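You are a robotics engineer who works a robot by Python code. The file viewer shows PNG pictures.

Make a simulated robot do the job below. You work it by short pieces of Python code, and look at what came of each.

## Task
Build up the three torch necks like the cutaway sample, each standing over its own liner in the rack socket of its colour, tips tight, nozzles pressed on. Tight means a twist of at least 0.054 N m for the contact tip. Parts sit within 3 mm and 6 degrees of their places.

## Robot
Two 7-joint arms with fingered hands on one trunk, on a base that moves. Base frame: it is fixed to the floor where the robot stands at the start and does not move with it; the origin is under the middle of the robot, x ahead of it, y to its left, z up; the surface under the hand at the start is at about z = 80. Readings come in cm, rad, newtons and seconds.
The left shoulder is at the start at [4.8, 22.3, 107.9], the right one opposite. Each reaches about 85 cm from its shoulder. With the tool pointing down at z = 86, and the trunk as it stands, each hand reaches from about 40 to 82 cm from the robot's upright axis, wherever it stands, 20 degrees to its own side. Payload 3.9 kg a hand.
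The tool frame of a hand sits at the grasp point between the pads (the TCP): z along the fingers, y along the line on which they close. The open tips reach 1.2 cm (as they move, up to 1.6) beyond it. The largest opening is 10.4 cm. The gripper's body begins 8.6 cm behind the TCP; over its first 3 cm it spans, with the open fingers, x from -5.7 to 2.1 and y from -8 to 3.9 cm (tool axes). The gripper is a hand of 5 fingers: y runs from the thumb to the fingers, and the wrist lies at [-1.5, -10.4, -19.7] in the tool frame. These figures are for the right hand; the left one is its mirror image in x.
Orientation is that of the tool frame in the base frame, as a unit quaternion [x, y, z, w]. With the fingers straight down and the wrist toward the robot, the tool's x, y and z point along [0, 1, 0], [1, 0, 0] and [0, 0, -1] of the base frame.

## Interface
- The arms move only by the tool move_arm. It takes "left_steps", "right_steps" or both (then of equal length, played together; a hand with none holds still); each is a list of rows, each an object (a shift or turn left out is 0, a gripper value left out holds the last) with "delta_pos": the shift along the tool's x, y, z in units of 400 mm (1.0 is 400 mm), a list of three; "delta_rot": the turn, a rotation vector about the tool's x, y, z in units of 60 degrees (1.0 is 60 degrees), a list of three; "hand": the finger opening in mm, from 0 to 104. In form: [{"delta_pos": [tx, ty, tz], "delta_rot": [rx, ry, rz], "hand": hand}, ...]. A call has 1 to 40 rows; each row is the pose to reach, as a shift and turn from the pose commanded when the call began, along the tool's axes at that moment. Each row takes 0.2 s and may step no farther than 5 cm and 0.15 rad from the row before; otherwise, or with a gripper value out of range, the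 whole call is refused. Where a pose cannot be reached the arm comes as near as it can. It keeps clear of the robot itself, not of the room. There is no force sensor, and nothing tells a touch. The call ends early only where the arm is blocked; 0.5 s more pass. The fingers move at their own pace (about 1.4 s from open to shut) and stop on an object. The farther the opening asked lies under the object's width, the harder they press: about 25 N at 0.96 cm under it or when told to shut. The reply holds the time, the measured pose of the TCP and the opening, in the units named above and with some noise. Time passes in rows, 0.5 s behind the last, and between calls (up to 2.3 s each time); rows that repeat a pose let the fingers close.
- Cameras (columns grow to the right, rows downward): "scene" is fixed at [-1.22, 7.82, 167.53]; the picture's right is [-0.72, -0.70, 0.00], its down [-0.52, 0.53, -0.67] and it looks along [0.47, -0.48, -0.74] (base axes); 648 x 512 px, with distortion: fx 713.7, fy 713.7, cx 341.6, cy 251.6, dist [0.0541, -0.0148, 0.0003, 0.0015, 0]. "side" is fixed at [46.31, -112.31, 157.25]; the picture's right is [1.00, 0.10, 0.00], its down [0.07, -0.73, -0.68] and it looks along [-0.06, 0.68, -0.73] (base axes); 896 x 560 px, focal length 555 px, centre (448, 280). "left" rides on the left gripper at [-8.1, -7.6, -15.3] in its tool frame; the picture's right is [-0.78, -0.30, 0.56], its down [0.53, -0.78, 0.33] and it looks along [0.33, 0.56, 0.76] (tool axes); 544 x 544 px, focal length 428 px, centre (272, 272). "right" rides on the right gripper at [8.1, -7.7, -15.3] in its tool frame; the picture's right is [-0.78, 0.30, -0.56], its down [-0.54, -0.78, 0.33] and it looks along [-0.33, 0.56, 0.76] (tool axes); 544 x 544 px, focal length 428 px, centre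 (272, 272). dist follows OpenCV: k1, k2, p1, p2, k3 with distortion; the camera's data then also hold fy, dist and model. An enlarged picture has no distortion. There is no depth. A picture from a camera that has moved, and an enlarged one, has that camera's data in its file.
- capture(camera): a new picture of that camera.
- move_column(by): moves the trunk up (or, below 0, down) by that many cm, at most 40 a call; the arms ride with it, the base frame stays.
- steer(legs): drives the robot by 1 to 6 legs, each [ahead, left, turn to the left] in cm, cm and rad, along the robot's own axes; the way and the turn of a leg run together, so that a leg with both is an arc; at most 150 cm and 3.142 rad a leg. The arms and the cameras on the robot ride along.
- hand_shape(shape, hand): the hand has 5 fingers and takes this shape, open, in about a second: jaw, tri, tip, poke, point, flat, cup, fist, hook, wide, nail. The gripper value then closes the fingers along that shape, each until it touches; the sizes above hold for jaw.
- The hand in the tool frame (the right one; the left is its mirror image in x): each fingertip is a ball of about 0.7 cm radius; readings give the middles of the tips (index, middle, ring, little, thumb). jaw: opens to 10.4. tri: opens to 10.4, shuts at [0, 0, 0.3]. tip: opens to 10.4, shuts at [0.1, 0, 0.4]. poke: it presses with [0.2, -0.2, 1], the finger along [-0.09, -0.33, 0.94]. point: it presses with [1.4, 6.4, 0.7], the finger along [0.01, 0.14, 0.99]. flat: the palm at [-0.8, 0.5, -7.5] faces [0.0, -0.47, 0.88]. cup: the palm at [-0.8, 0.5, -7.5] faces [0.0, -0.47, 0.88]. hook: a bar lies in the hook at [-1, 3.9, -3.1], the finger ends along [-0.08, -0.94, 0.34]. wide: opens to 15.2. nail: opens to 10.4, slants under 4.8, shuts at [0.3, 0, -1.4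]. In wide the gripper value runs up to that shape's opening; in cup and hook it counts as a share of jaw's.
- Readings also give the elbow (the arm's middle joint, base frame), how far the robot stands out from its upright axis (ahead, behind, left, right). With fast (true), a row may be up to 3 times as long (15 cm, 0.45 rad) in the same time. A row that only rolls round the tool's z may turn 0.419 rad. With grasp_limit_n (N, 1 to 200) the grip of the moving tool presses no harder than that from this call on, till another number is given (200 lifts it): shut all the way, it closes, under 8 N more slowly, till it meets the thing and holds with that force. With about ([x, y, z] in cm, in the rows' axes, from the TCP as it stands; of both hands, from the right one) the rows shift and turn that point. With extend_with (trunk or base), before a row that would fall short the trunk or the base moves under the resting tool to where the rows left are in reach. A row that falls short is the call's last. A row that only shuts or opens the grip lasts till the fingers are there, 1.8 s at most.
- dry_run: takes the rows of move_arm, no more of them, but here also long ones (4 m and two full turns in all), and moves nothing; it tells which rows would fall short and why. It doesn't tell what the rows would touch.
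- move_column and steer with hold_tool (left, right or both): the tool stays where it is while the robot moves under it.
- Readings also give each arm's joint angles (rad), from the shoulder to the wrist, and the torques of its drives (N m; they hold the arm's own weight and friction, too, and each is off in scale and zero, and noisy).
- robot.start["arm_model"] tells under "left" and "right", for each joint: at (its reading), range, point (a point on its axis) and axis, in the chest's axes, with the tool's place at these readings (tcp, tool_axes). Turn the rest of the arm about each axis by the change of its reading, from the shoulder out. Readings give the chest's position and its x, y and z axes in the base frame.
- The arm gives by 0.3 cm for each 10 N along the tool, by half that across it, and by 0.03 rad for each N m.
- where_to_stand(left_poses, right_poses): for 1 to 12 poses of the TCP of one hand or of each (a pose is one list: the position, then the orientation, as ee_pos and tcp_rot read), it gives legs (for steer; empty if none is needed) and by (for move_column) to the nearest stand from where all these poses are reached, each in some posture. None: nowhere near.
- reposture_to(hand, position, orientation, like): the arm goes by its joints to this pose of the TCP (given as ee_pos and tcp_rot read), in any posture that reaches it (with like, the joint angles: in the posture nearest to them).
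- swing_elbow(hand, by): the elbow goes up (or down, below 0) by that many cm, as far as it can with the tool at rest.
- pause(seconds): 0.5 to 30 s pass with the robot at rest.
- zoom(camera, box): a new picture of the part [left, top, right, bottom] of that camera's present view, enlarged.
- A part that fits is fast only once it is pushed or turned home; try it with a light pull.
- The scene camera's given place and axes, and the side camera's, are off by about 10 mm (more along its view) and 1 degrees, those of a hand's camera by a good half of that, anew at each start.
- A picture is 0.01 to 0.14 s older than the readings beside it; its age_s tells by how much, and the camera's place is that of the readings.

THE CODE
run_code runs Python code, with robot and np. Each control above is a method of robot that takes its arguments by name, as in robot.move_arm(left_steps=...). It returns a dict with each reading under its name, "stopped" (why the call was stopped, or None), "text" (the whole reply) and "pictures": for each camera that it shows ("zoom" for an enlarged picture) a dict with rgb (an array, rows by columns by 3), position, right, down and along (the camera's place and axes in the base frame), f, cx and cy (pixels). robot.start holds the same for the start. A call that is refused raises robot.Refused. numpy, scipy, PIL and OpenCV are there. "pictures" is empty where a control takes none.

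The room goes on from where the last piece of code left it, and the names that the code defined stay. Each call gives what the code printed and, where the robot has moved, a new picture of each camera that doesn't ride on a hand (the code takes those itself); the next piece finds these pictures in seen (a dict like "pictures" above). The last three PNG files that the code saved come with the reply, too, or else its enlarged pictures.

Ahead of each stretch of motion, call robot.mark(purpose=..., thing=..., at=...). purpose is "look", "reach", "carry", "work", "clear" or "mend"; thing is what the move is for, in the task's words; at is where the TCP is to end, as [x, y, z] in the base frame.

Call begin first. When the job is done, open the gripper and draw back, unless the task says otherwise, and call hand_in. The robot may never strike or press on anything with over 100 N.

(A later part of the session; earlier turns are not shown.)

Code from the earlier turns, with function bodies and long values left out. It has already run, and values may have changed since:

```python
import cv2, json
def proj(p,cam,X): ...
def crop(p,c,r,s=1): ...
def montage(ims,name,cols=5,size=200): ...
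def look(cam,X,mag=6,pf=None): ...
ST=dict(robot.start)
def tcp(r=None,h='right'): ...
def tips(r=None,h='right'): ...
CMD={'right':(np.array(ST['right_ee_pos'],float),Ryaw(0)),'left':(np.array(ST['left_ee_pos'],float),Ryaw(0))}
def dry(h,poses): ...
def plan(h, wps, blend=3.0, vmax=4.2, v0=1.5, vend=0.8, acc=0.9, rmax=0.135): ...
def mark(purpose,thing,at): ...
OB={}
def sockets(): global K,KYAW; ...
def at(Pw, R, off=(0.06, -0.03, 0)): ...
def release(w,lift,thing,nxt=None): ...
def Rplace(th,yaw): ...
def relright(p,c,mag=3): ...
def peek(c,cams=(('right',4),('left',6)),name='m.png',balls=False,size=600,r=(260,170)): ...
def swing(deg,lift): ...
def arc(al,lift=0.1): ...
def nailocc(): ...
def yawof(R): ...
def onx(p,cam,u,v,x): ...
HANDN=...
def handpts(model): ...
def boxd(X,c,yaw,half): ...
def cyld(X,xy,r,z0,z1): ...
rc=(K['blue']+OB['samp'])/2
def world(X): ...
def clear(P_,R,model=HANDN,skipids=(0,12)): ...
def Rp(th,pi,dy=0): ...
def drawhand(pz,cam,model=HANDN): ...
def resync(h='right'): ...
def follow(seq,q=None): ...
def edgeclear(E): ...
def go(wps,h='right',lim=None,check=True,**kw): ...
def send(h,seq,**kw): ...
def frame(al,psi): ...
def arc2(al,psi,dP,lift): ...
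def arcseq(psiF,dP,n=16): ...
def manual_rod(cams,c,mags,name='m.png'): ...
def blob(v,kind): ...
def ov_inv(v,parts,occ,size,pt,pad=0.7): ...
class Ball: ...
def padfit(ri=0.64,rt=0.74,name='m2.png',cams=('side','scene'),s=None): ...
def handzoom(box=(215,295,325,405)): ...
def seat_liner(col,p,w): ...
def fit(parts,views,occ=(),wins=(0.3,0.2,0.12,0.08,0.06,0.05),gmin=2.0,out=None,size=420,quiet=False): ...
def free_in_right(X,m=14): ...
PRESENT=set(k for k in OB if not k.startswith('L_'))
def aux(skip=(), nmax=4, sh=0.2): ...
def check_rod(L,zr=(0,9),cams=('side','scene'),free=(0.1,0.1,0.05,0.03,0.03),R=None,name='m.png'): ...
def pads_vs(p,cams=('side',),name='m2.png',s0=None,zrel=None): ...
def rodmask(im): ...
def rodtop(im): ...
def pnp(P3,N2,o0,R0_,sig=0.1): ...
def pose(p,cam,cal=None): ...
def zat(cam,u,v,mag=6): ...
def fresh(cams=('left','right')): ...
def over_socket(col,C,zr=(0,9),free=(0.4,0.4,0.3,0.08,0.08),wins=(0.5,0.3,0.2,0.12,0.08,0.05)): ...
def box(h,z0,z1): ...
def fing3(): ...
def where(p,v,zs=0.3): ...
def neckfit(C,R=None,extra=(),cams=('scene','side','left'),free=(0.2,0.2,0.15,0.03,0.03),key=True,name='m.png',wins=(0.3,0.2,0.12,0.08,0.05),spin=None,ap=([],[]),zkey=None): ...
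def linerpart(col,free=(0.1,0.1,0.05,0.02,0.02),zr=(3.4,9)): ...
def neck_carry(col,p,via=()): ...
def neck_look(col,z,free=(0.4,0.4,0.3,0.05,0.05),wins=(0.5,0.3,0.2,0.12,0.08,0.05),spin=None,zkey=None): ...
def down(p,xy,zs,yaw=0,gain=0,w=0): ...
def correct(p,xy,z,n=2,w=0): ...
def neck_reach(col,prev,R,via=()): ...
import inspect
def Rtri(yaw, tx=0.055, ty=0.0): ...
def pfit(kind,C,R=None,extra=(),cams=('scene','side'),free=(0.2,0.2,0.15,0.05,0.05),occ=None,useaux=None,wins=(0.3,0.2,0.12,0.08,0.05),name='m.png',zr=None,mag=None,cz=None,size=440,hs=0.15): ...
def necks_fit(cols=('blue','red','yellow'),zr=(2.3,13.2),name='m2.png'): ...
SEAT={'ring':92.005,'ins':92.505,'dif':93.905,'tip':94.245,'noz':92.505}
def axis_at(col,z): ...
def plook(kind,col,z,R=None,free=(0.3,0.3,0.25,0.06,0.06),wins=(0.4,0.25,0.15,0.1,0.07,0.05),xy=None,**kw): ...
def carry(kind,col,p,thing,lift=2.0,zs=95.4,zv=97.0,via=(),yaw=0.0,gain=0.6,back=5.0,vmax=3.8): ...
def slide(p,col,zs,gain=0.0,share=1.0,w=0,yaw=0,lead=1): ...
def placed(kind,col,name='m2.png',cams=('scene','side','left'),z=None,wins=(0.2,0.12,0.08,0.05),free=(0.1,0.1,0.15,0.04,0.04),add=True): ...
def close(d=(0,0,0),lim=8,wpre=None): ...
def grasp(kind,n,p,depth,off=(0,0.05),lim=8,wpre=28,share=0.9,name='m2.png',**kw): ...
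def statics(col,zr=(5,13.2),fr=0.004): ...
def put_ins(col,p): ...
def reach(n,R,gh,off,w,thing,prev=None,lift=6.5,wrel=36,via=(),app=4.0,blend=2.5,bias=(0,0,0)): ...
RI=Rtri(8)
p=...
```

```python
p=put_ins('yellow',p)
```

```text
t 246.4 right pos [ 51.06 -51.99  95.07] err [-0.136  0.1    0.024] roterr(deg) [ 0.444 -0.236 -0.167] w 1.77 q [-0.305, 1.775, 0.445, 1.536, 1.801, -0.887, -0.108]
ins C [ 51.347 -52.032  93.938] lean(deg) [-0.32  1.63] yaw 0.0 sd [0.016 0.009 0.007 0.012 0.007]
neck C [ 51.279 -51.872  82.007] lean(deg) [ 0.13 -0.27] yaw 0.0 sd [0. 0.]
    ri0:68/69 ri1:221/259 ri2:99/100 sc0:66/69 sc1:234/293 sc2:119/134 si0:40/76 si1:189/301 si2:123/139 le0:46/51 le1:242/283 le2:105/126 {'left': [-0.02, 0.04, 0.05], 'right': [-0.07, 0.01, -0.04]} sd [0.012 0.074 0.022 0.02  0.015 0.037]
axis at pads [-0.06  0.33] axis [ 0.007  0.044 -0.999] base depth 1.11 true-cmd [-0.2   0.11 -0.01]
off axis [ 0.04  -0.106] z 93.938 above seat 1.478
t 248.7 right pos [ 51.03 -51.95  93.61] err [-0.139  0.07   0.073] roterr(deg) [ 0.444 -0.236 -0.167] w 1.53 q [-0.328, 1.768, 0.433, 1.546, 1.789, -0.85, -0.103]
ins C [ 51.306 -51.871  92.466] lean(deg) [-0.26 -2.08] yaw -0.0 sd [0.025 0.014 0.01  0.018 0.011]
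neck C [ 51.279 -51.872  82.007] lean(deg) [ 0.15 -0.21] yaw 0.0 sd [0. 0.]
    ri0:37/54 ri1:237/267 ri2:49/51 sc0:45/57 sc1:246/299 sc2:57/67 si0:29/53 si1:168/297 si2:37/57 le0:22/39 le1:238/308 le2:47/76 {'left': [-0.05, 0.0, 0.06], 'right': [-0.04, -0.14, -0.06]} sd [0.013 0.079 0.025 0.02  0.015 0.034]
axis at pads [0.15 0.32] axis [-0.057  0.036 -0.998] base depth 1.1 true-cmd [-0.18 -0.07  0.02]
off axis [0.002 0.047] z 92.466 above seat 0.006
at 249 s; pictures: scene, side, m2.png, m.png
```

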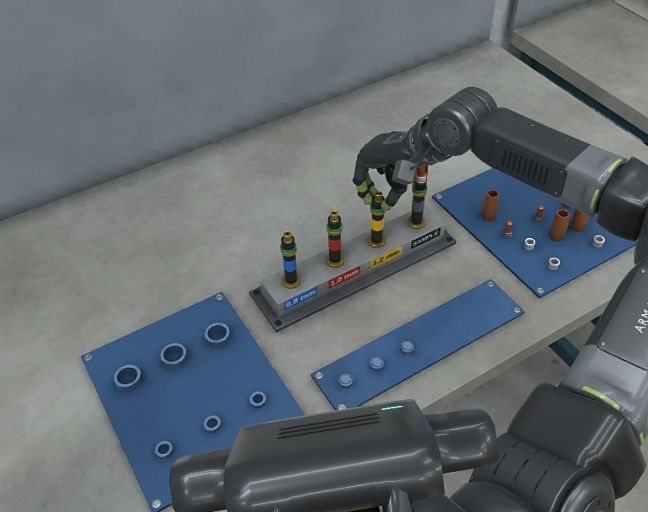

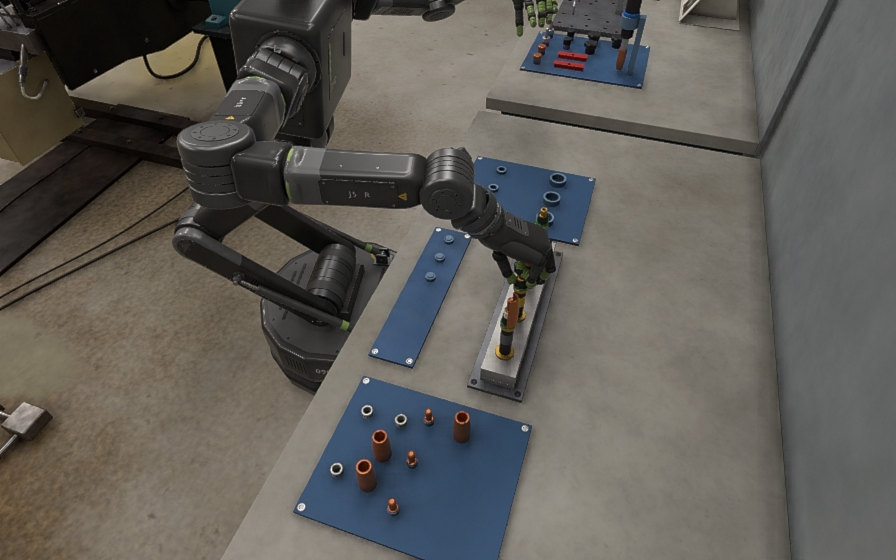

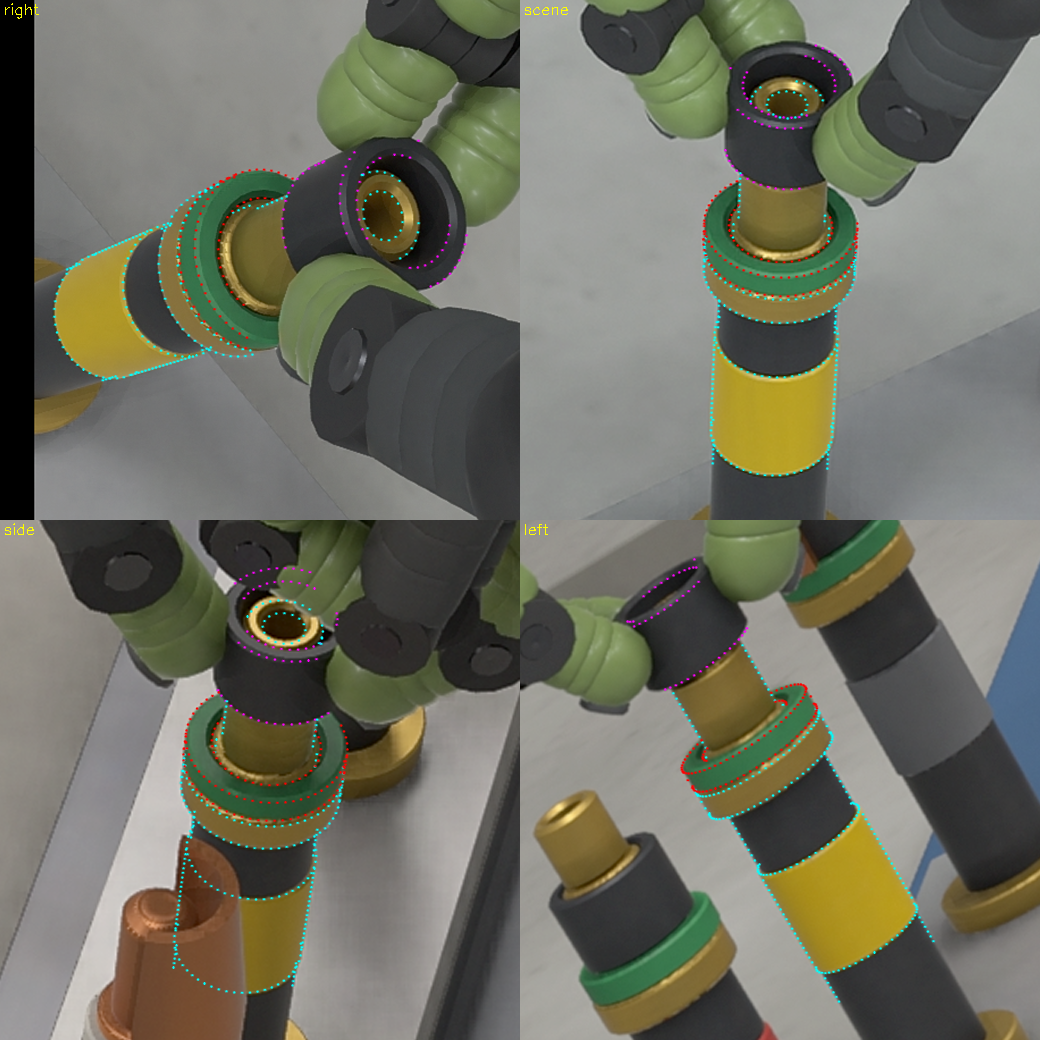

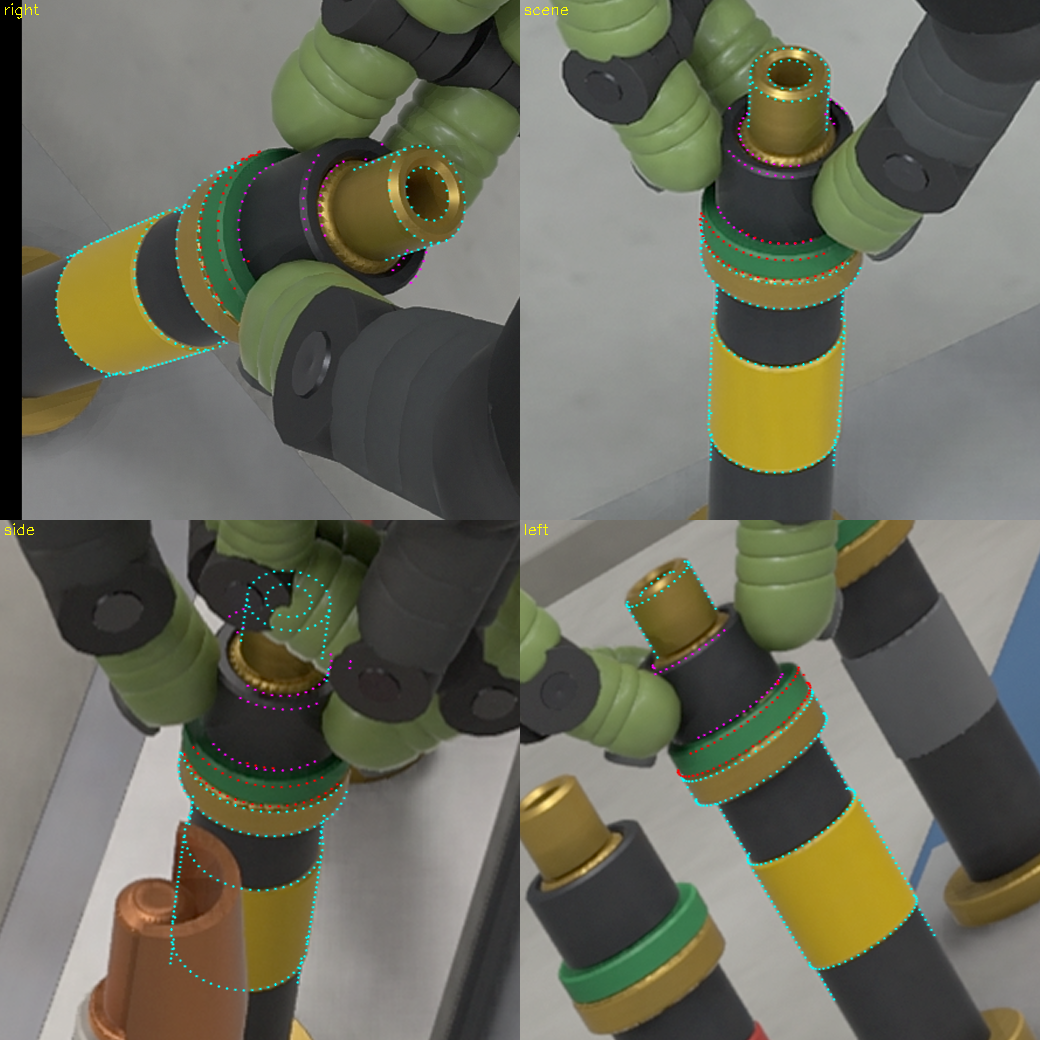

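```python
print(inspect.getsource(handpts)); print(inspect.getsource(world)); print(HANDN); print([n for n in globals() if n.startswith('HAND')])
t,R=tcp(); ims=[]
for cam,m in (('left',3),('scene',4),('side',4.5)):
    c=t+R@[-1,0,-4]; pz=look(cam,c,m); im=(255*(pz['rgb']/255.)**0.6).astype(np.uint8).copy()
    for T in tips():
        u=proj(pz,cam,T); cv2.circle(im,(int(u[0]),int(u[1])),3,(255,0,0),-1)
    o,_=pose(pz,cam); ppc=pz['f']/np.linalg.norm(o-c)
    ims.append(crop({'rgb':im},proj(pz,cam,c),int(min(255,7.5*ppc))))
montage(ims,'m.png',3,620)
```

```text
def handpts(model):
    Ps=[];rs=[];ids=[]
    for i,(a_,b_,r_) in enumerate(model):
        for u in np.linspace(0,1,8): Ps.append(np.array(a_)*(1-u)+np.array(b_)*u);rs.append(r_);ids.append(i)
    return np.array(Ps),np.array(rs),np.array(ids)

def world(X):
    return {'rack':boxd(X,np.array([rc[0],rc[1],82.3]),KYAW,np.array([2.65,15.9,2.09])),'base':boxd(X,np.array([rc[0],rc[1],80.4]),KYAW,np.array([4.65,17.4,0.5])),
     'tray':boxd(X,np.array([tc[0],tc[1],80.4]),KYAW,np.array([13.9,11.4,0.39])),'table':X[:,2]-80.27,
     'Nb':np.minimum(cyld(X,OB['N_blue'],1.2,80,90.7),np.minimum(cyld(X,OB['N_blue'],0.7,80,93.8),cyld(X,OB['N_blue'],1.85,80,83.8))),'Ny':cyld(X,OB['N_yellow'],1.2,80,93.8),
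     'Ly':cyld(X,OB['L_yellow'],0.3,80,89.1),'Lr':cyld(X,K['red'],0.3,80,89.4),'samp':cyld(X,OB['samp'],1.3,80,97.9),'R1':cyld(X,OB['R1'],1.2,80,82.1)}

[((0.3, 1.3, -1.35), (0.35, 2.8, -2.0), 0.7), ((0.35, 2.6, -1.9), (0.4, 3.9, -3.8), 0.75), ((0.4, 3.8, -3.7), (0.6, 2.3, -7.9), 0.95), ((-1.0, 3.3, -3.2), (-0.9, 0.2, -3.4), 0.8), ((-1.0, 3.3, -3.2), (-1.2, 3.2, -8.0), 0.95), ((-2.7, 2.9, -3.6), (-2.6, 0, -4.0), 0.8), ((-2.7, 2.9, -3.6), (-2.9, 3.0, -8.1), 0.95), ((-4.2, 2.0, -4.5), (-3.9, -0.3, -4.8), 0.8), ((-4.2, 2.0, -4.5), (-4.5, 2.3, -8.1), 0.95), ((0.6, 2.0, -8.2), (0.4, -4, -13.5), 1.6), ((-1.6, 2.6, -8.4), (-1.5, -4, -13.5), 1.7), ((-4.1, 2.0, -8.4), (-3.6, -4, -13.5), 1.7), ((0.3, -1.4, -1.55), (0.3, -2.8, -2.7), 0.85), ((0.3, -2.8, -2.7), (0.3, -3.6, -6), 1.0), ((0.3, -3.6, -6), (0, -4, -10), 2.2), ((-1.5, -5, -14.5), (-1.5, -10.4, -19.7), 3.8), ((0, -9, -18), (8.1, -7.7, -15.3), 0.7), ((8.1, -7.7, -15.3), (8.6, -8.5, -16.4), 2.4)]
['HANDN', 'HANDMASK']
at 249 s; pictures: m.png
```

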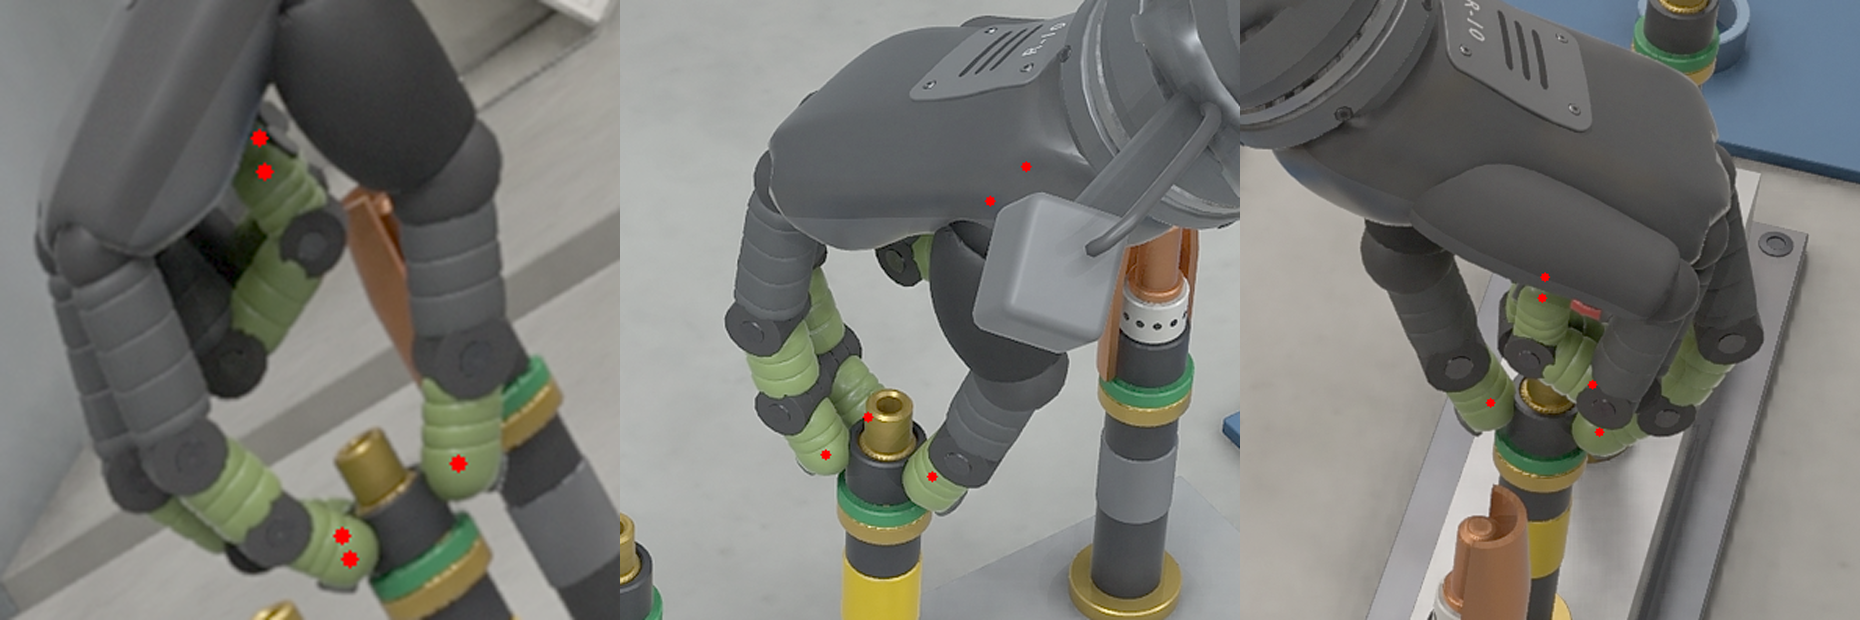

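```python
def HTRI(w):
    y=w/2+0.7; M=[]
    for x,xm in ((0.9,0.6),(-0.9,-1.2)):
        T=(x,y,0.35); D=(x,y+1.25-0.06*w,-0.85-0.05*w); P_=(x*0.95,0.55*y+3.1,-3.1-0.08*w); Mc=(xm,2.9,-7.9)
        M+=[(T,D,0.7),(D,P_,0.8),(P_,Mc,0.95)]
    M+=[((-2.7,2.2,-3.9),(-2.6,-0.4,-4.5),0.8),((-2.7,2.2,-3.9),(-2.9,3.0,-8.1),0.95),((-4.2,1.5,-4.6),(-3.9,-0.6,-5.1),0.8),((-4.2,1.5,-4.6),(-4.5,2.3,-8.1),0.95)]
    M+=[((0,-y,0.2),(0,-y-1.0,-1.3),0.8),((0,-y-1.0,-1.3),(0.2,-0.5*y-3.1,-5),1.0),((0.3,-3.6,-7),(0,-4,-10),2.2)]
    return M+[HANDN[i] for i in (9,10,11,15,16,17)]
ims=[]
for cam,m in (('left',3),('scene',4),('side',4.5)):
    c=t+R@[-1,0,-4]; pz=look(cam,c,m); im=(255*(pz['rgb']/255.)**0.6).astype(np.uint8).copy(); o,_=pose(pz,cam); ppc=pz['f']/np.linalg.norm(o-c)
    for a_,b_,r_ in HTRI(1.45)[:13]:
        u=proj(pz,cam,t+R@a_); u2=proj(pz,cam,t+R@b_)
        cv2.line(im,tuple(u.astype(int)),tuple(u2.astype(int)),(255,0,0),1); cv2.circle(im,tuple(u.astype(int)),int(r_*ppc),(255,255,0),1)
    ims.append(crop({'rgb':im},proj(pz,cam,c),int(min(255,7.5*ppc))))
montage(ims,'m.png',3,620)
def world2(X,skip=(),tops={}):
    W={}
    for n in PRESENT:
        if n in skip: continue
        o=OB[n]
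        if n[0]=='Z': W[n]=np.minimum(cyld(X,o,1.3,80,84.4),cyld(X,o,1.1,80,86.2))
        elif n[0]=='T': W[n]=np.minimum(cyld(X,o,0.52,80,84.0),cyld(X,o,0.87,80,81.95))
        elif n[0]=='D': W[n]=cyld(X,o,0.86,80,81.97)
    W['samp']=cyld(X,OB['samp'],1.3,80,97.9)
    for c in K:
        if c not in skip: W[c]=np.minimum(cyld(X,K[c],1.3,80,tops.get(c,(95.1,0))[0]),cyld(X,K[c],0.55,80,max(80.1,tops.get(c,(0,80.1))[1])))
    W['rack']=boxd(X,np.array([rc[0],rc[1],82.3]),KYAW,np.array([2.65,15.9,2.09]))
    return W
def clear2(P_,R,w,skip=(),tops={},model=None):
    Ps,rs,ids=handpts(model or HTRI(w)); W=world2(P_+Ps@R.T,skip,tops)
    o=sorted((round(float((d-rs).min()),2),n,int(ids[(d-rs).argmin()])) for n,d in W.items()); return o[:3]
for n in ('D1','D2','D3'):
    for yaw in range(-70,31,10):
        R_=Rtri(yaw); tg=at(OB[n]+[0,0,0.9],R_,(0,0.1,0.27))
        print(n,yaw,clear2(tg,R_,2.8,(n,)),dry('right',[(np.array([42,-55,97.]),Rtri(5)),(tg+[0,0,8],R_),(tg,R_)]).split('\n')[0][:60])
```

```text
D1 -70 [(1.0, 'Z2', 2), (2.29, 'D2', 0), (4.7, 'Z3', 5)] every row is in reach
D1 -60 [(1.19, 'Z2', 5), (1.9, 'D2', 0), (4.72, 'Z3', 5)] every row is in reach
D1 -50 [(1.0, 'Z2', 5), (1.49, 'D2', 1), (4.92, 'Z3', 5)] every row is in reach
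D1 -40 [(1.08, 'Z2', 5), (1.19, 'D2', 1), (4.87, 'T1', 2)] every row is in reach
D1 -30 [(1.04, 'D2', 1), (1.42, 'Z2', 5), (4.48, 'T1', 2)] every row is in reach
D1 -20 [(1.07, 'D2', 1), (1.89, 'Z2', 7), (4.26, 'T1', 2)] every row is in reach
D1 -10 [(1.27, 'D2', 1), (1.61, 'Z2', 9), (4.24, 'T1', 2)] every row is in reach
D1 0 [(1.07, 'D2', 4), (1.07, 'Z2', 9), (4.33, 'T1', 5)] every row is in reach
D1 10 [(0.77, 'Z2', 9), (1.04, 'D2', 4), (4.22, 'T1', 5)] every row is in reach
D1 20 [(0.78, 'Z2', 9), (1.18, 'D2', 4), (4.31, 'T1', 5)] every row is in reach
D1 30 [(1.09, 'Z2', 9), (1.48, 'D2', 4), (4.6, 'T1', 5)] every row is in reach
D2 -70 [(0.43, 'Z2', 7), (1.76, 'T2', 2), (1.86, 'T1', 0)] every row is in reach
D2 -60 [(0.2, 'Z2', 7), (1.48, 'T1', 0), (1.69, 'T2', 5)] every row is in reach
D2 -50 [(-0.18, 'Z2', 9), (1.12, 'T1', 0), (1.68, 'T2', 5)] every row is in reach
D2 -40 [(-0.53, 'Z2', 9), (0.75, 'T1', 0), (1.47, 'D1', 11)] every row is in reach
D2 -30 [(-0.54, 'Z2', 9), (0.41, 'T1', 0), (1.06, 'D1', 11)] every row is in reach
D2 -20 [(-0.23, 'Z2', 9), (-0.13, 'T1', 1), (0.79, 'D1', 11)] every row is in reach
D2 -10 [(-0.56, 'T1', 1), (0.0, 'Z2', 8), (0.69, 'D1', 11)] every row is in reach
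D2 0 [(-0.53, 'T1', 1), (0.1, 'Z2', 8), (0.79, 'D1', 11)] every row is in reach
D2 10 [(-0.19, 'T1', 4), (0.35, 'Z2', 8), (1.06, 'D1', 11)] every row is in reach
D2 20 [(-0.58, 'T1', 4), (0.84, 'Z2', 8), (1.46, 'D1', 11)] every row is in reach
D2 30 [(-0.5, 'T1', 4), (1.38, 'Z2', 11), (1.95, 'D1', 11)] every row is in reach
D3 -70 [(0.97, 'Z3', 1), (4.23, 'Z2', 12), (5.47, 'T3', 2)] every row is in reach
D3 -60 [(0.44, 'Z3', 1), (4.21, 'Z2', 0), (5.01, 'T3', 2)] every row is in reach
D3 -50 [(-0.15, 'Z3', 1), (3.83, 'Z2', 0), (4.7, 'T3', 2)] every row is in reach
D3 -40 [(-0.77, 'Z3', 2), (3.41, 'Z2', 1), (4.58, 'T3', 2)] every row is in reach
D3 -30 [(-1.29, 'Z3', 2), (2.88, 'Z2', 1), (4.65, 'T3', 2)] every row is in reach
D3 -20 [(-1.23, 'Z3', 2), (2.29, 'Z2', 2), (4.61, 'T3', 5)] every row is in reach
D3 -10 [(-1.1, 'Z3', 5), (1.66, 'Z2', 2), (4.59, 'T3', 5)] every row is in reach
D3 0 [(-1.35, 'Z3', 5), (1.13, 'Z2', 2), (4.78, 'T3', 5)] every row is in reach
D3 10 [(-0.94, 'Z3', 5), (0.78, 'Z2', 2), (5.13, 'T3', 5)] every row is in reach
D3 20 [(-0.32, 'Z3', 5), (0.7, 'Z2', 2), (5.32, 'T2', 5)] right hand would fall short: row 2, 3 (row 2: the arm is str
D3 30 [(-0.39, 'Z3', 7), (0.9, 'Z2', 5), (5.05, 'T3', 9)] right hand would fall short: row 2, 3 (row 2: the arm is str
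at 249 s; pictures: scene, side, m.png
```

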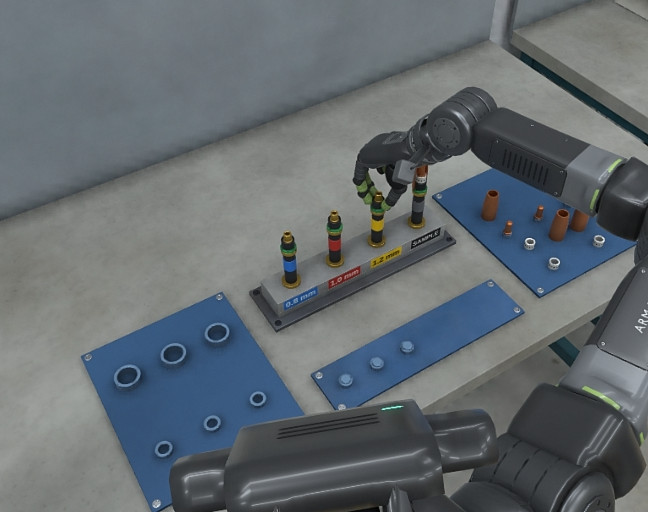

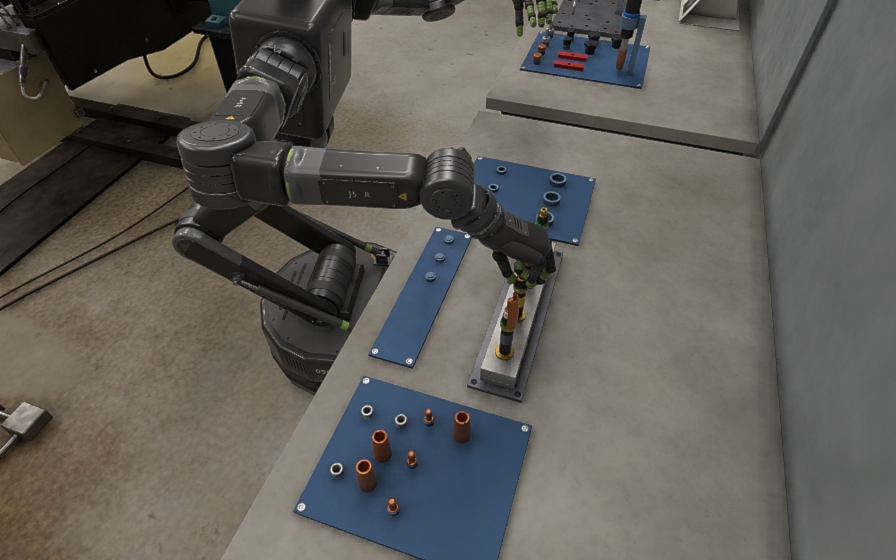

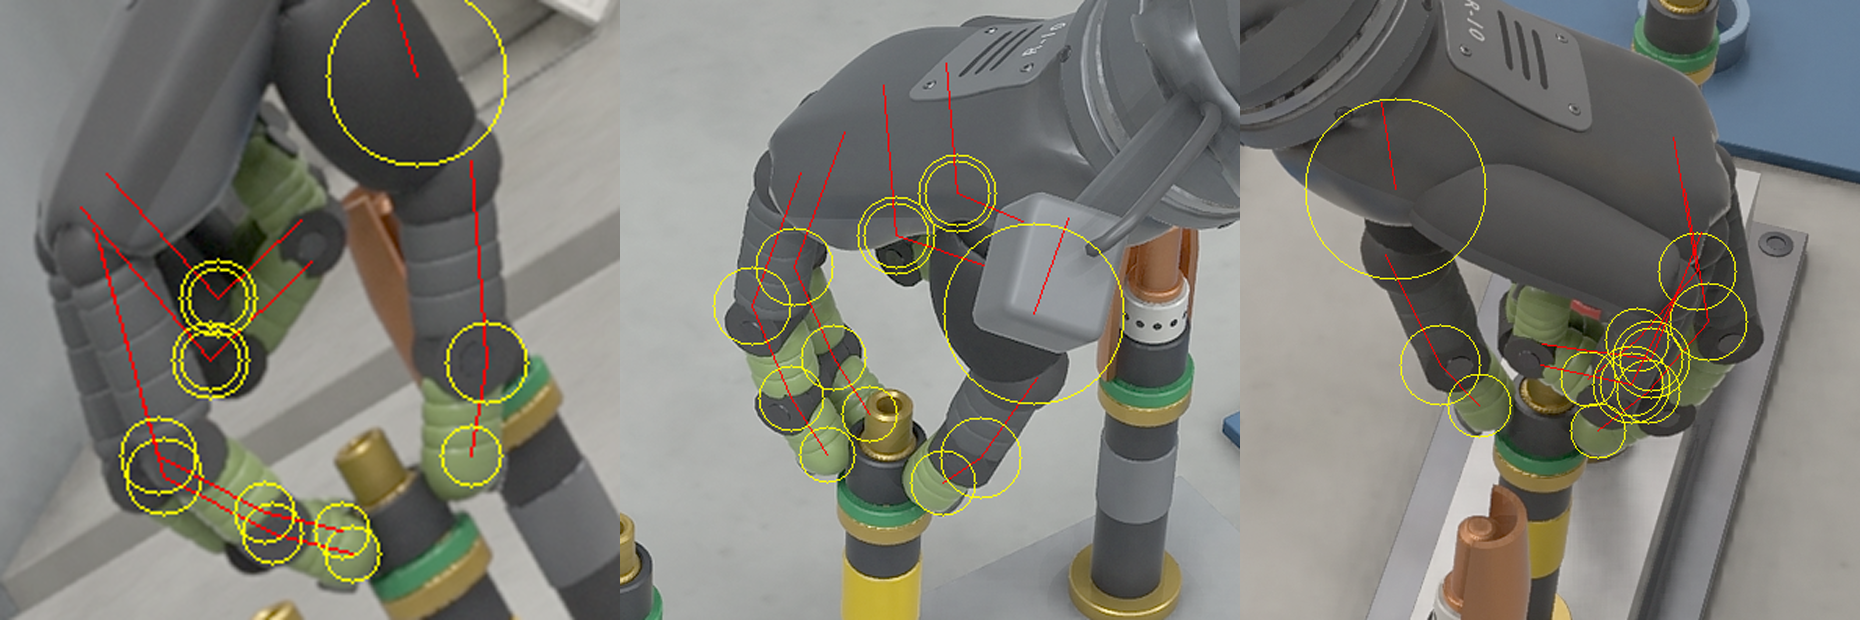

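```python
am=robot.start['arm_model']['right']; Rt=np.array(am['tool_axes']); tp=np.array(am['tcp'])
print(Rt)
for M_ in (Rt,Rt.T):
    print('pt',(M_@(np.array(am['point'][6])-tp)).round(2),'axis',(M_@np.array(am['axis'][6])).round(3))
def HTRI(w):
    y=w/2+0.7; M=[]
    for x,xm,e in ((0.9,0.6,0),(-0.9,-1.2,0.4)):
        T=(x,y,0.35); D=(x,y+1.25-0.06*w+e*0.7,-0.85-0.05*w); P_=(x*0.95,0.55*y+3.1+e,-3.0-0.08*w); Mc=(xm,2.9+e,-7.9)
        M+=[(T,D,0.7),(D,P_,0.8),(P_,Mc,0.95)]
    M+=[((-2.7,1.9,-3.8),(-2.6,-0.5,-4.6),0.8),((-2.7,1.9,-3.8),(-2.9,3.0,-8.1),0.95),((-4.2,1.3,-4.5),(-3.9,-0.6,-5.1),0.8),((-4.2,1.3,-4.5),(-4.5,2.3,-8.1),0.95)]
    M+=[((0,-y,0.2),(0,-y-0.9,-1.3),0.8),((0,-y-0.9,-1.3),(0.2,-0.5*y-3.0,-5),1.0),((0.3,-3.6,-7),(0,-4,-10),2.0)]
    return M+[HANDN[i] for i in (9,10,11,15,16,17)]
gone=[]
for n,gh,w in [('D1',0.9,2.8),('T1',2.3,2.2),('Z2',3.4,3.6),('D2',0.9,2.8),('T2',2.3,2.2),('Z3',3.4,3.6),('D3',0.9,2.8),('T3',2.3,2.2),('Z1',3.4,3.6)]:
    gone.append(n); s=n+': '
    for yaw in range(-70,21,15):
        R_=Rtri(yaw); tg=at(OB[n]+[0,0,gh],R_,(0,0.1,0.27)); c_=clear2(tg,R_,w,gone)[0]
        ok='every' in dry('right',[(np.array([42,-55,97.]),Rtri(5)),(tg+[0,0,8],R_),(tg,R_)])[:10]
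        s+='%d:%.1f%s%s  '%(yaw,c_[0],c_[1][:2],'' if ok else '(X)')
    print(s)
```

```text
[[ 0.     1.    -0.004]
 [ 0.991  0.001  0.131]
 [ 0.131 -0.004 -0.991]]
pt [ -1.49  -7.13 -15.33] axis [0.    0.602 0.799]
pt [  0.44  -9.13 -14.3 ] axis [-0.096  0.704  0.704]
D1: -70:1.0Z2  -55:0.7Z2  -40:0.7Z2  -25:1.0D2  -10:1.1D2  5:0.8D2  20:0.8Z2  
T1: -70:1.3Z1  -55:0.5Z1  -40:-0.2Z1  -25:-0.3Z1  -10:-0.5Z1  5:-0.3Z1  20:0.5Z1  
Z2: -70:-0.1Z3  -55:0.8Z3  -40:0.8T2  -25:0.7T2  -10:0.8T2  5:0.6T2  20:0.8T2  
D2: -70:1.6T2  -55:1.3T2  -40:1.6T2  -25:2.5T2  -10:2.6T2  5:2.2T2  20:2.3T2  
T2: -70:1.2Z3  -55:1.5Z3  -40:1.9Z3  -25:2.2Z3  -10:2.7Z3  5:1.8Z3  20:1.2Z3(X)  
Z3: -70:1.6T3  -55:1.3T3  -40:1.4T3  -25:1.2T3  -10:1.4T3  5:1.8D3(X)  20:2.2D3(X)  
D3: -70:5.4T3  -55:4.8T3  -40:4.5T3  -25:4.3T3  -10:4.2T3  5:4.6T3  20:5.5T3(X)  
T3: -70:9.8Z1  -55:10.7Z1  -40:11.8Z1  -25:11.3Z1  -10:10.5Z1(X)  5:9.6Z1(X)  20:8.9Z1(X)  
Z1: -70:-0.6sa  -55:0.8sa  -40:3.6sa  -25:6.6sa  -10:8.3ra  5:7.5ra  20:6.8ra
at 249 s; pictures: scene, side
```

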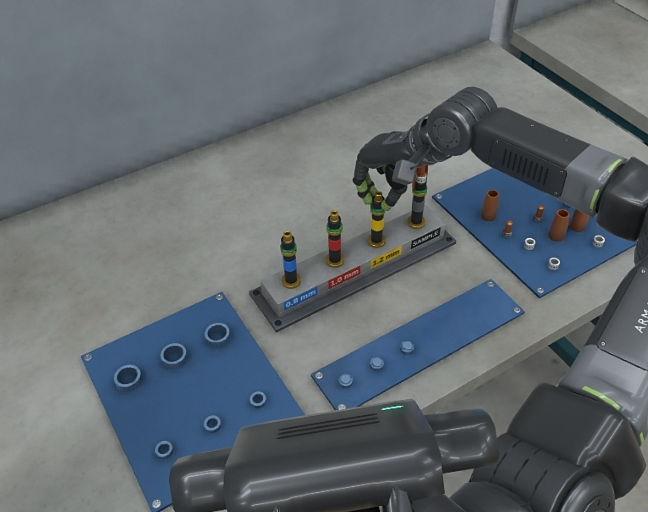

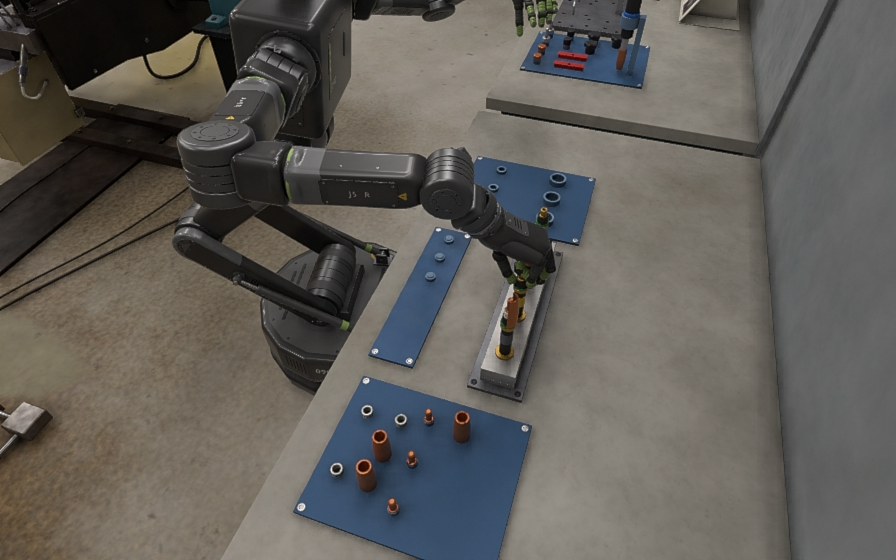

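```python
import itertools,functools
NM=['D1','D2','D3','T1','T2','T3','Z1','Z2','Z3']; GP={'D':(0.9,2.8),'T':(2.3,2.2),'Z':(3.4,3.6)}
YW=list(range(-80,31,10)); CL={}; OKR={}
for n in NM:
    gh,w=GP[n[0]]; Ps,rs,ids=handpts(HTRI(w))
    for yaw in YW:
        R_=Rtri(yaw); tg=at(OB[n]+[0,0,gh],R_,(0,0.1,0.27))
        OKR[n,yaw]='every' in dry('right',[(np.array([42,-55,97.]),Rtri(5)),(tg+[0,0,8],R_),(tg,R_),(tg+[0.5,-1,-0.5],R_)])[:10]
        W=world2(tg+Ps@R_.T,(n,)); CL[n,yaw]={m:float((d-rs).min()) for m,d in W.items()}
def best(n,gone):
    o=[(min(min(v for m,v in CL[n,y].items() if m not in gone),1.6)-0.004*abs(y+10),y,min((v,m) for m,v in CL[n,y].items() if m not in gone)) for y in YW if OKR[n,y]]
    return max(o)
@functools.lru_cache(None)
def dp(gone):
    if len(gone)==9: return (9,0,())
    cnt={k_:sum(g[0]==k_ for g in gone) for k_ in 'DTZ'}; out=[]
    for n in NM:
        if n in gone or (n[0]=='T' and cnt['T']>=cnt['D']) or (n[0]=='Z' and cnt['Z']>=cnt['T']): continue
        b=best(n,gone); r=dp(frozenset(gone|{n})); out.append((round(min(b[0],r[0]),2),b[0]+r[1],((n,b[1],round(b[2][0],2),b[2][1]),)+r[2]))
    return max(out)
print(dp(frozenset()))
for n in NM: print(n,' '.join('%d:%.1f%s'%(y,min(CL[n,y].values()),'' if OKR[n,y] else 'X') for y in YW))
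```

```text
(1.03, 12.735147807737688, (('D1', -10, 1.07, 'D2'), ('T1', -70, 1.27, 'Z1'), ('Z3', -10, 1.36, 'T3'), ('D3', -10, 1.65, 'Z2'), ('T3', -30, 3.71, 'Z2'), ('Z2', -70, 1.76, 'T2'), ('D2', -10, 2.61, 'T2'), ('T2', -10, 3.64, 'Z1'), ('Z1', -10, 8.3, 'rack')))
D1 -80:1.1 -70:1.0 -60:0.8 -50:0.6 -40:0.7 -30:1.0 -20:1.1 -10:1.1 0:0.9 10:0.8 20:0.8 30:1.0
D2 -80:-0.1 -70:0.6 -60:0.4 -50:-0.1 -40:-0.5 -30:-0.6 -20:-0.4 -10:-0.6 0:-0.5 10:-0.4 20:-0.8 30:-0.6
D3 -80:1.4 -70:1.0 -60:0.4 -50:-0.1 -40:-0.8 -30:-1.3 -20:-1.2 -10:-1.4 0:-1.7 10:-1.0X 20:-0.4X 30:-0.2X
T1 -80:0.5 -70:1.3 -60:0.8 -50:0.2 -40:-0.2 -30:-0.3 -20:-0.2 -10:-0.5 0:-0.5 10:-0.1 20:0.5 30:0.7
T2 -80:1.0 -70:1.1 -60:1.1 -50:0.6 -40:0.1 -30:-0.4 -20:-0.8 -10:-1.0 0:-0.8 10:-0.3X 20:0.3X 30:0.8X
T3 -80:1.5 -70:1.0 -60:0.4 -50:-0.0 -40:-0.3 -30:-0.3 -20:0.1X -10:0.6X 0:1.2X 10:1.8X 20:2.3X 30:2.8X
Z1 -80:0.0 -70:-0.6 -60:0.0 -50:1.7 -40:1.4 -30:1.1 -20:1.0 -10:1.1 0:1.3 10:1.7 20:2.2X 30:2.8X
Z2 -80:-0.7 -70:-0.1 -60:0.5 -50:1.0 -40:0.8 -30:0.7 -20:0.8 -10:0.8 0:0.6 10:0.6 20:0.8X 30:1.1X
Z3 -80:-0.0 -70:0.6 -60:1.3 -50:1.3 -40:1.5 -30:1.2 -20:1.2 -10:1.4 0:1.7X 10:1.3X 20:0.9X 30:0.5X
at 249 s; pictures: scene, side
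```

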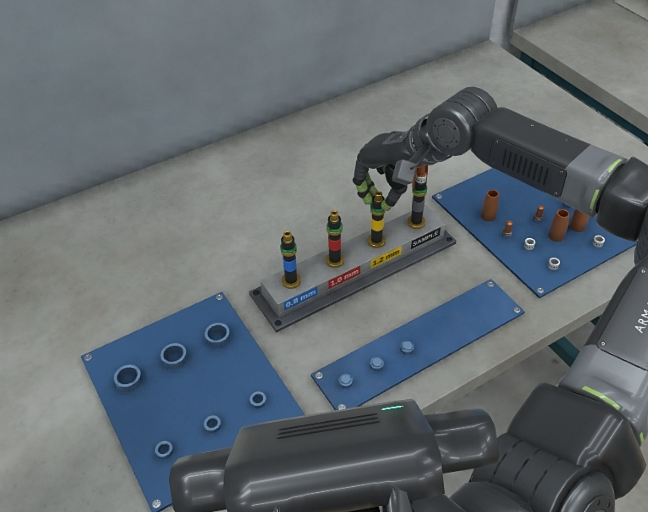

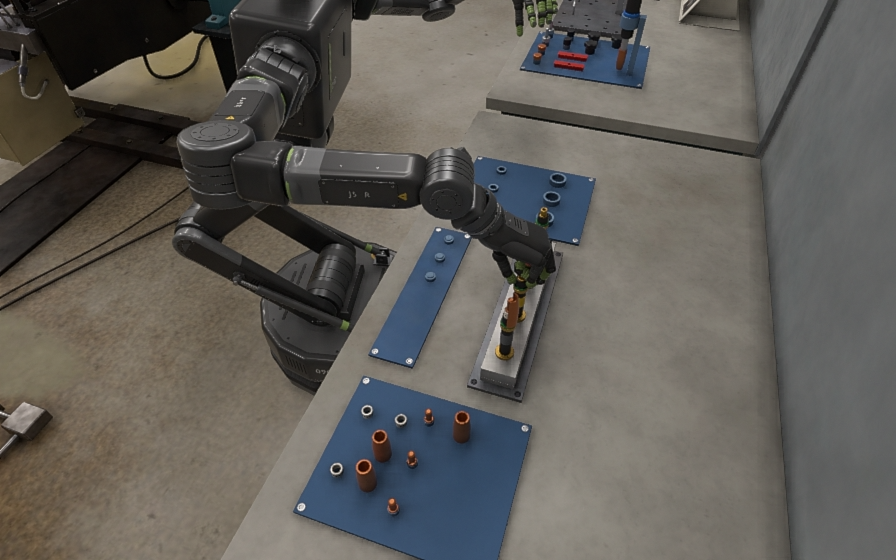

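```python
TOPS={}
def pathclear(seq,skip=(),first=0):
    o=[(clear2(P_,R_,(w or 10)/10,skip,TOPS)[0],i) for i,(P_,R_,w) in enumerate(seq) if i>=first]
    return min(o)
def reach(n,R,gh,off,w,thing,prev=None,lift=6.5,wrel=36,via=(),app=4.0,blend=2.5,bias=(0,0,0),col=None,minc=0.5):
    c0,Rn=CMD['right']; c0=c0.copy(); wps=[]
    if lift: wps.append((c0+[0,0,lift],Rn,max(wrel,w)))
    tg=at(OB[n]+[0,0,gh],R,off)-np.array(bias)
    wps+=[(np.array(v_[0],float),v_[1],w) for v_ in via]+[(tg+[0,0,app],R,w),(tg,R,w)]
    kw=dict(blend=blend,v0=1.0,vend=0.4,acc=0.7); seq=plan('right',wps,**kw); pc=pathclear(seq,(n,col)); print('path clearance',pc,len(seq))
    t=dry('right',[(a,b) for a,b,c in seq]); ec=min(edgeclear(E) for q_,E in follow(seq)); print(t.split('\n')[0][:200],round(ec,1))
    if pc[0][0]<minc or 'fall short' in t or ec<6: raise RuntimeError('plan')
    if prev: release(wrel,lift,prev)
    mark('reach',thing,tg); go(wps,**kw); fresh(); return tg
RD=Rtri(-12)
reach('D1',RD,0.93,(0,0.1,0.27),28,'white diffuser',prev='black insulator',wrel=32,lift=4.8,via=[((43.0,-54.5,97.5),Rtri(3))],app=7.5,col='yellow',bias=(-0.05,0.05,0.05)); print(ST['right_elbow'])
q=placed('ins','yellow',name='m3.png')
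p=pfit('dif',OB['D1'],free=(0.05,0.05,0),useaux=('D1',))
```

```text
path clearance ((1.09, 'D2', 4), 14) 15
every row is in reach 18.5
t 250.3 right pos [ 51.23 -52.04  93.56] err [ 0.061 -0.02   0.023] roterr(deg) [ 0.444 -0.236 -0.167] w 3.2 q [-0.332, 1.77, 0.433, 1.545, 1.792, -0.846, -0.105]
t 253.6 right pos [ 29.2  -70.68  81.96] err [-0.081  0.183  0.054] roterr(deg) [ 0.123 -0.452 -0.101] w 2.78 q [-0.185, 0.874, 1.11, 1.463, 1.126, -1.433, -0.541]
[-0.31, -48.9, 88.88]
ins C [ 51.33  -51.925  92.455] lean(deg) [-0.2   0.41] yaw 0.0 sd [0.007 0.011 0.007 0.006 0.008]
neck C [ 51.279 -51.872  82.007] lean(deg) [ 0.12 -0.25] yaw 0.0 sd [0. 0.]
    sc0:123/142 sc1:176/230 sc2:109/117 si0:103/142 si1:162/228 si2:94/103 le0:103/123 le1:154/216 le2:94/107 {'left': [-0.11, -0.02, 0.11]} sd [0.014 0.084 0.025]
yellow ins off [ 0.026 -0.006] above seat -0.005
dif C [ 29.334 -70.832  80.762] lean(deg) [0. 0.] yaw 0.0 sd [0.005 0.006]
    ri0:140/140 sc0:135/142 si0:28/136 ri1:33/33 ri2:26/33 ri3:76/96 ri4:248/253 {'right': [-0.04, 0.14, 0.02]} sd [0.007 0.006 0.01 ]
axis at pads [-0.25  0.21] axis [ 0.004  0.062 -0.998] base depth 1.23 true-cmd [-0.12  0.32  0.07]
at 254 s; pictures: scene, side, m3.png, m.png
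```

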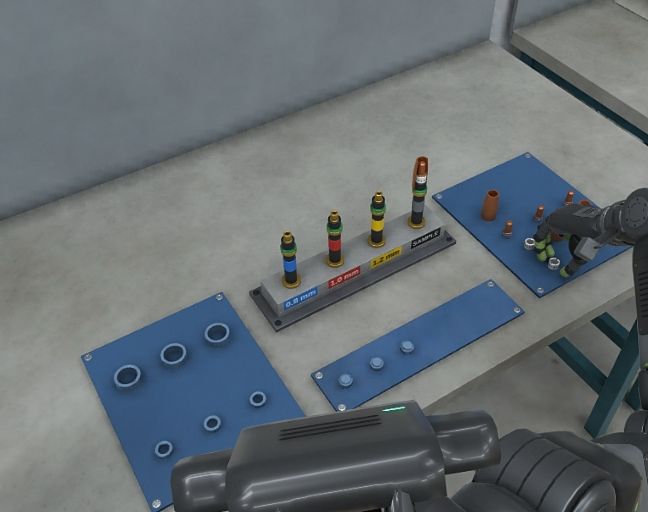

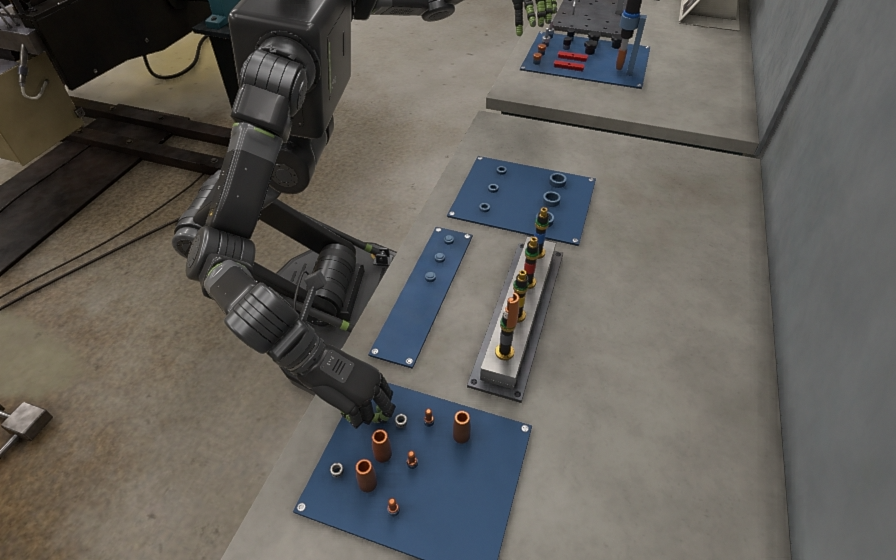

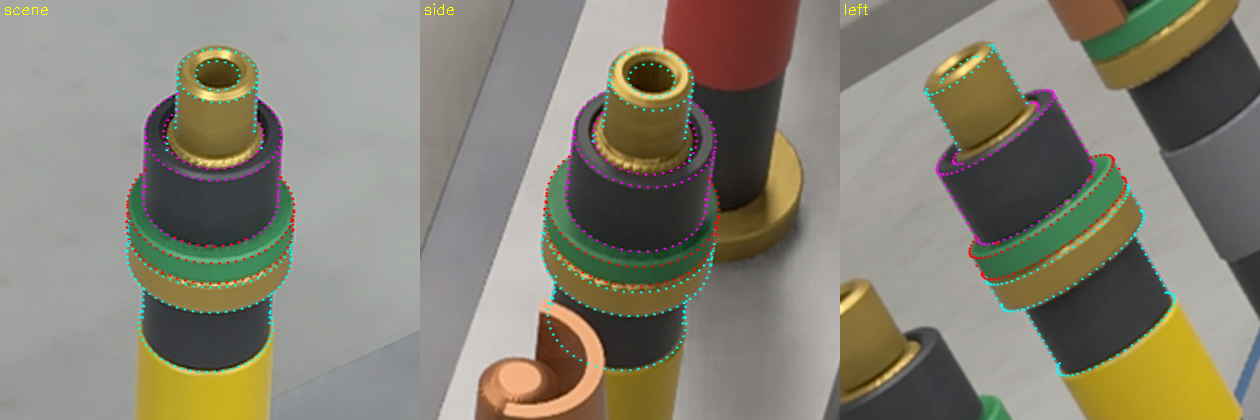

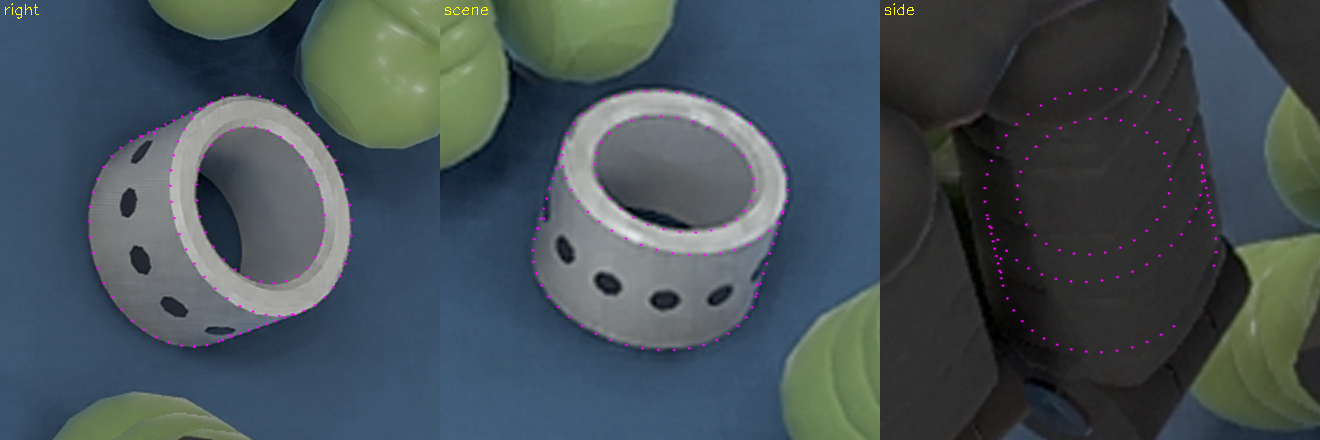

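```python
p=grasp('dif','D1',p,1.15,off=(0.0,0.22),share=0.85,wpre=25,cams=('scene',),name='m.png')
```

```text
shift [-0.05 -0.21 -0.06]
t 254.9 right pos [ 29.07 -71.09  81.75] err [-0.158 -0.022 -0.092] roterr(deg) [ 0.214 -0.378 -0.171] w 1.81 q [-0.183, 0.878, 1.11, 1.449, 1.127, -1.429, -0.55]
[[0.85, 1.49, 0.32], [-0.91, 1.42, 0.35], [-2.52, -0.74, -6.44], [-3.63, -0.63, -6.86], [0.06, -1.11, 0.12]]
dif C [ 29.361 -70.863  80.815] lean(deg) [1.11 0.83] yaw -0.0 sd [0.026 0.036 0.043 0.02  0.011]
    ri0:62/63 sc0:65/65 ri1:33/33 ri2:26/33 ri3:65/96 ri4:224/251 {'right': [-0.08, 0.2, 0.05]} sd [0.009 0.006 0.012]
axis at pads [0.11 0.35] axis [ 0.023  0.076 -0.997] base depth 1.01 true-cmd [-0.24  0.18 -0.04]
moved 0.06 w 1.81
at 255 s; pictures: scene, side, m.png
```

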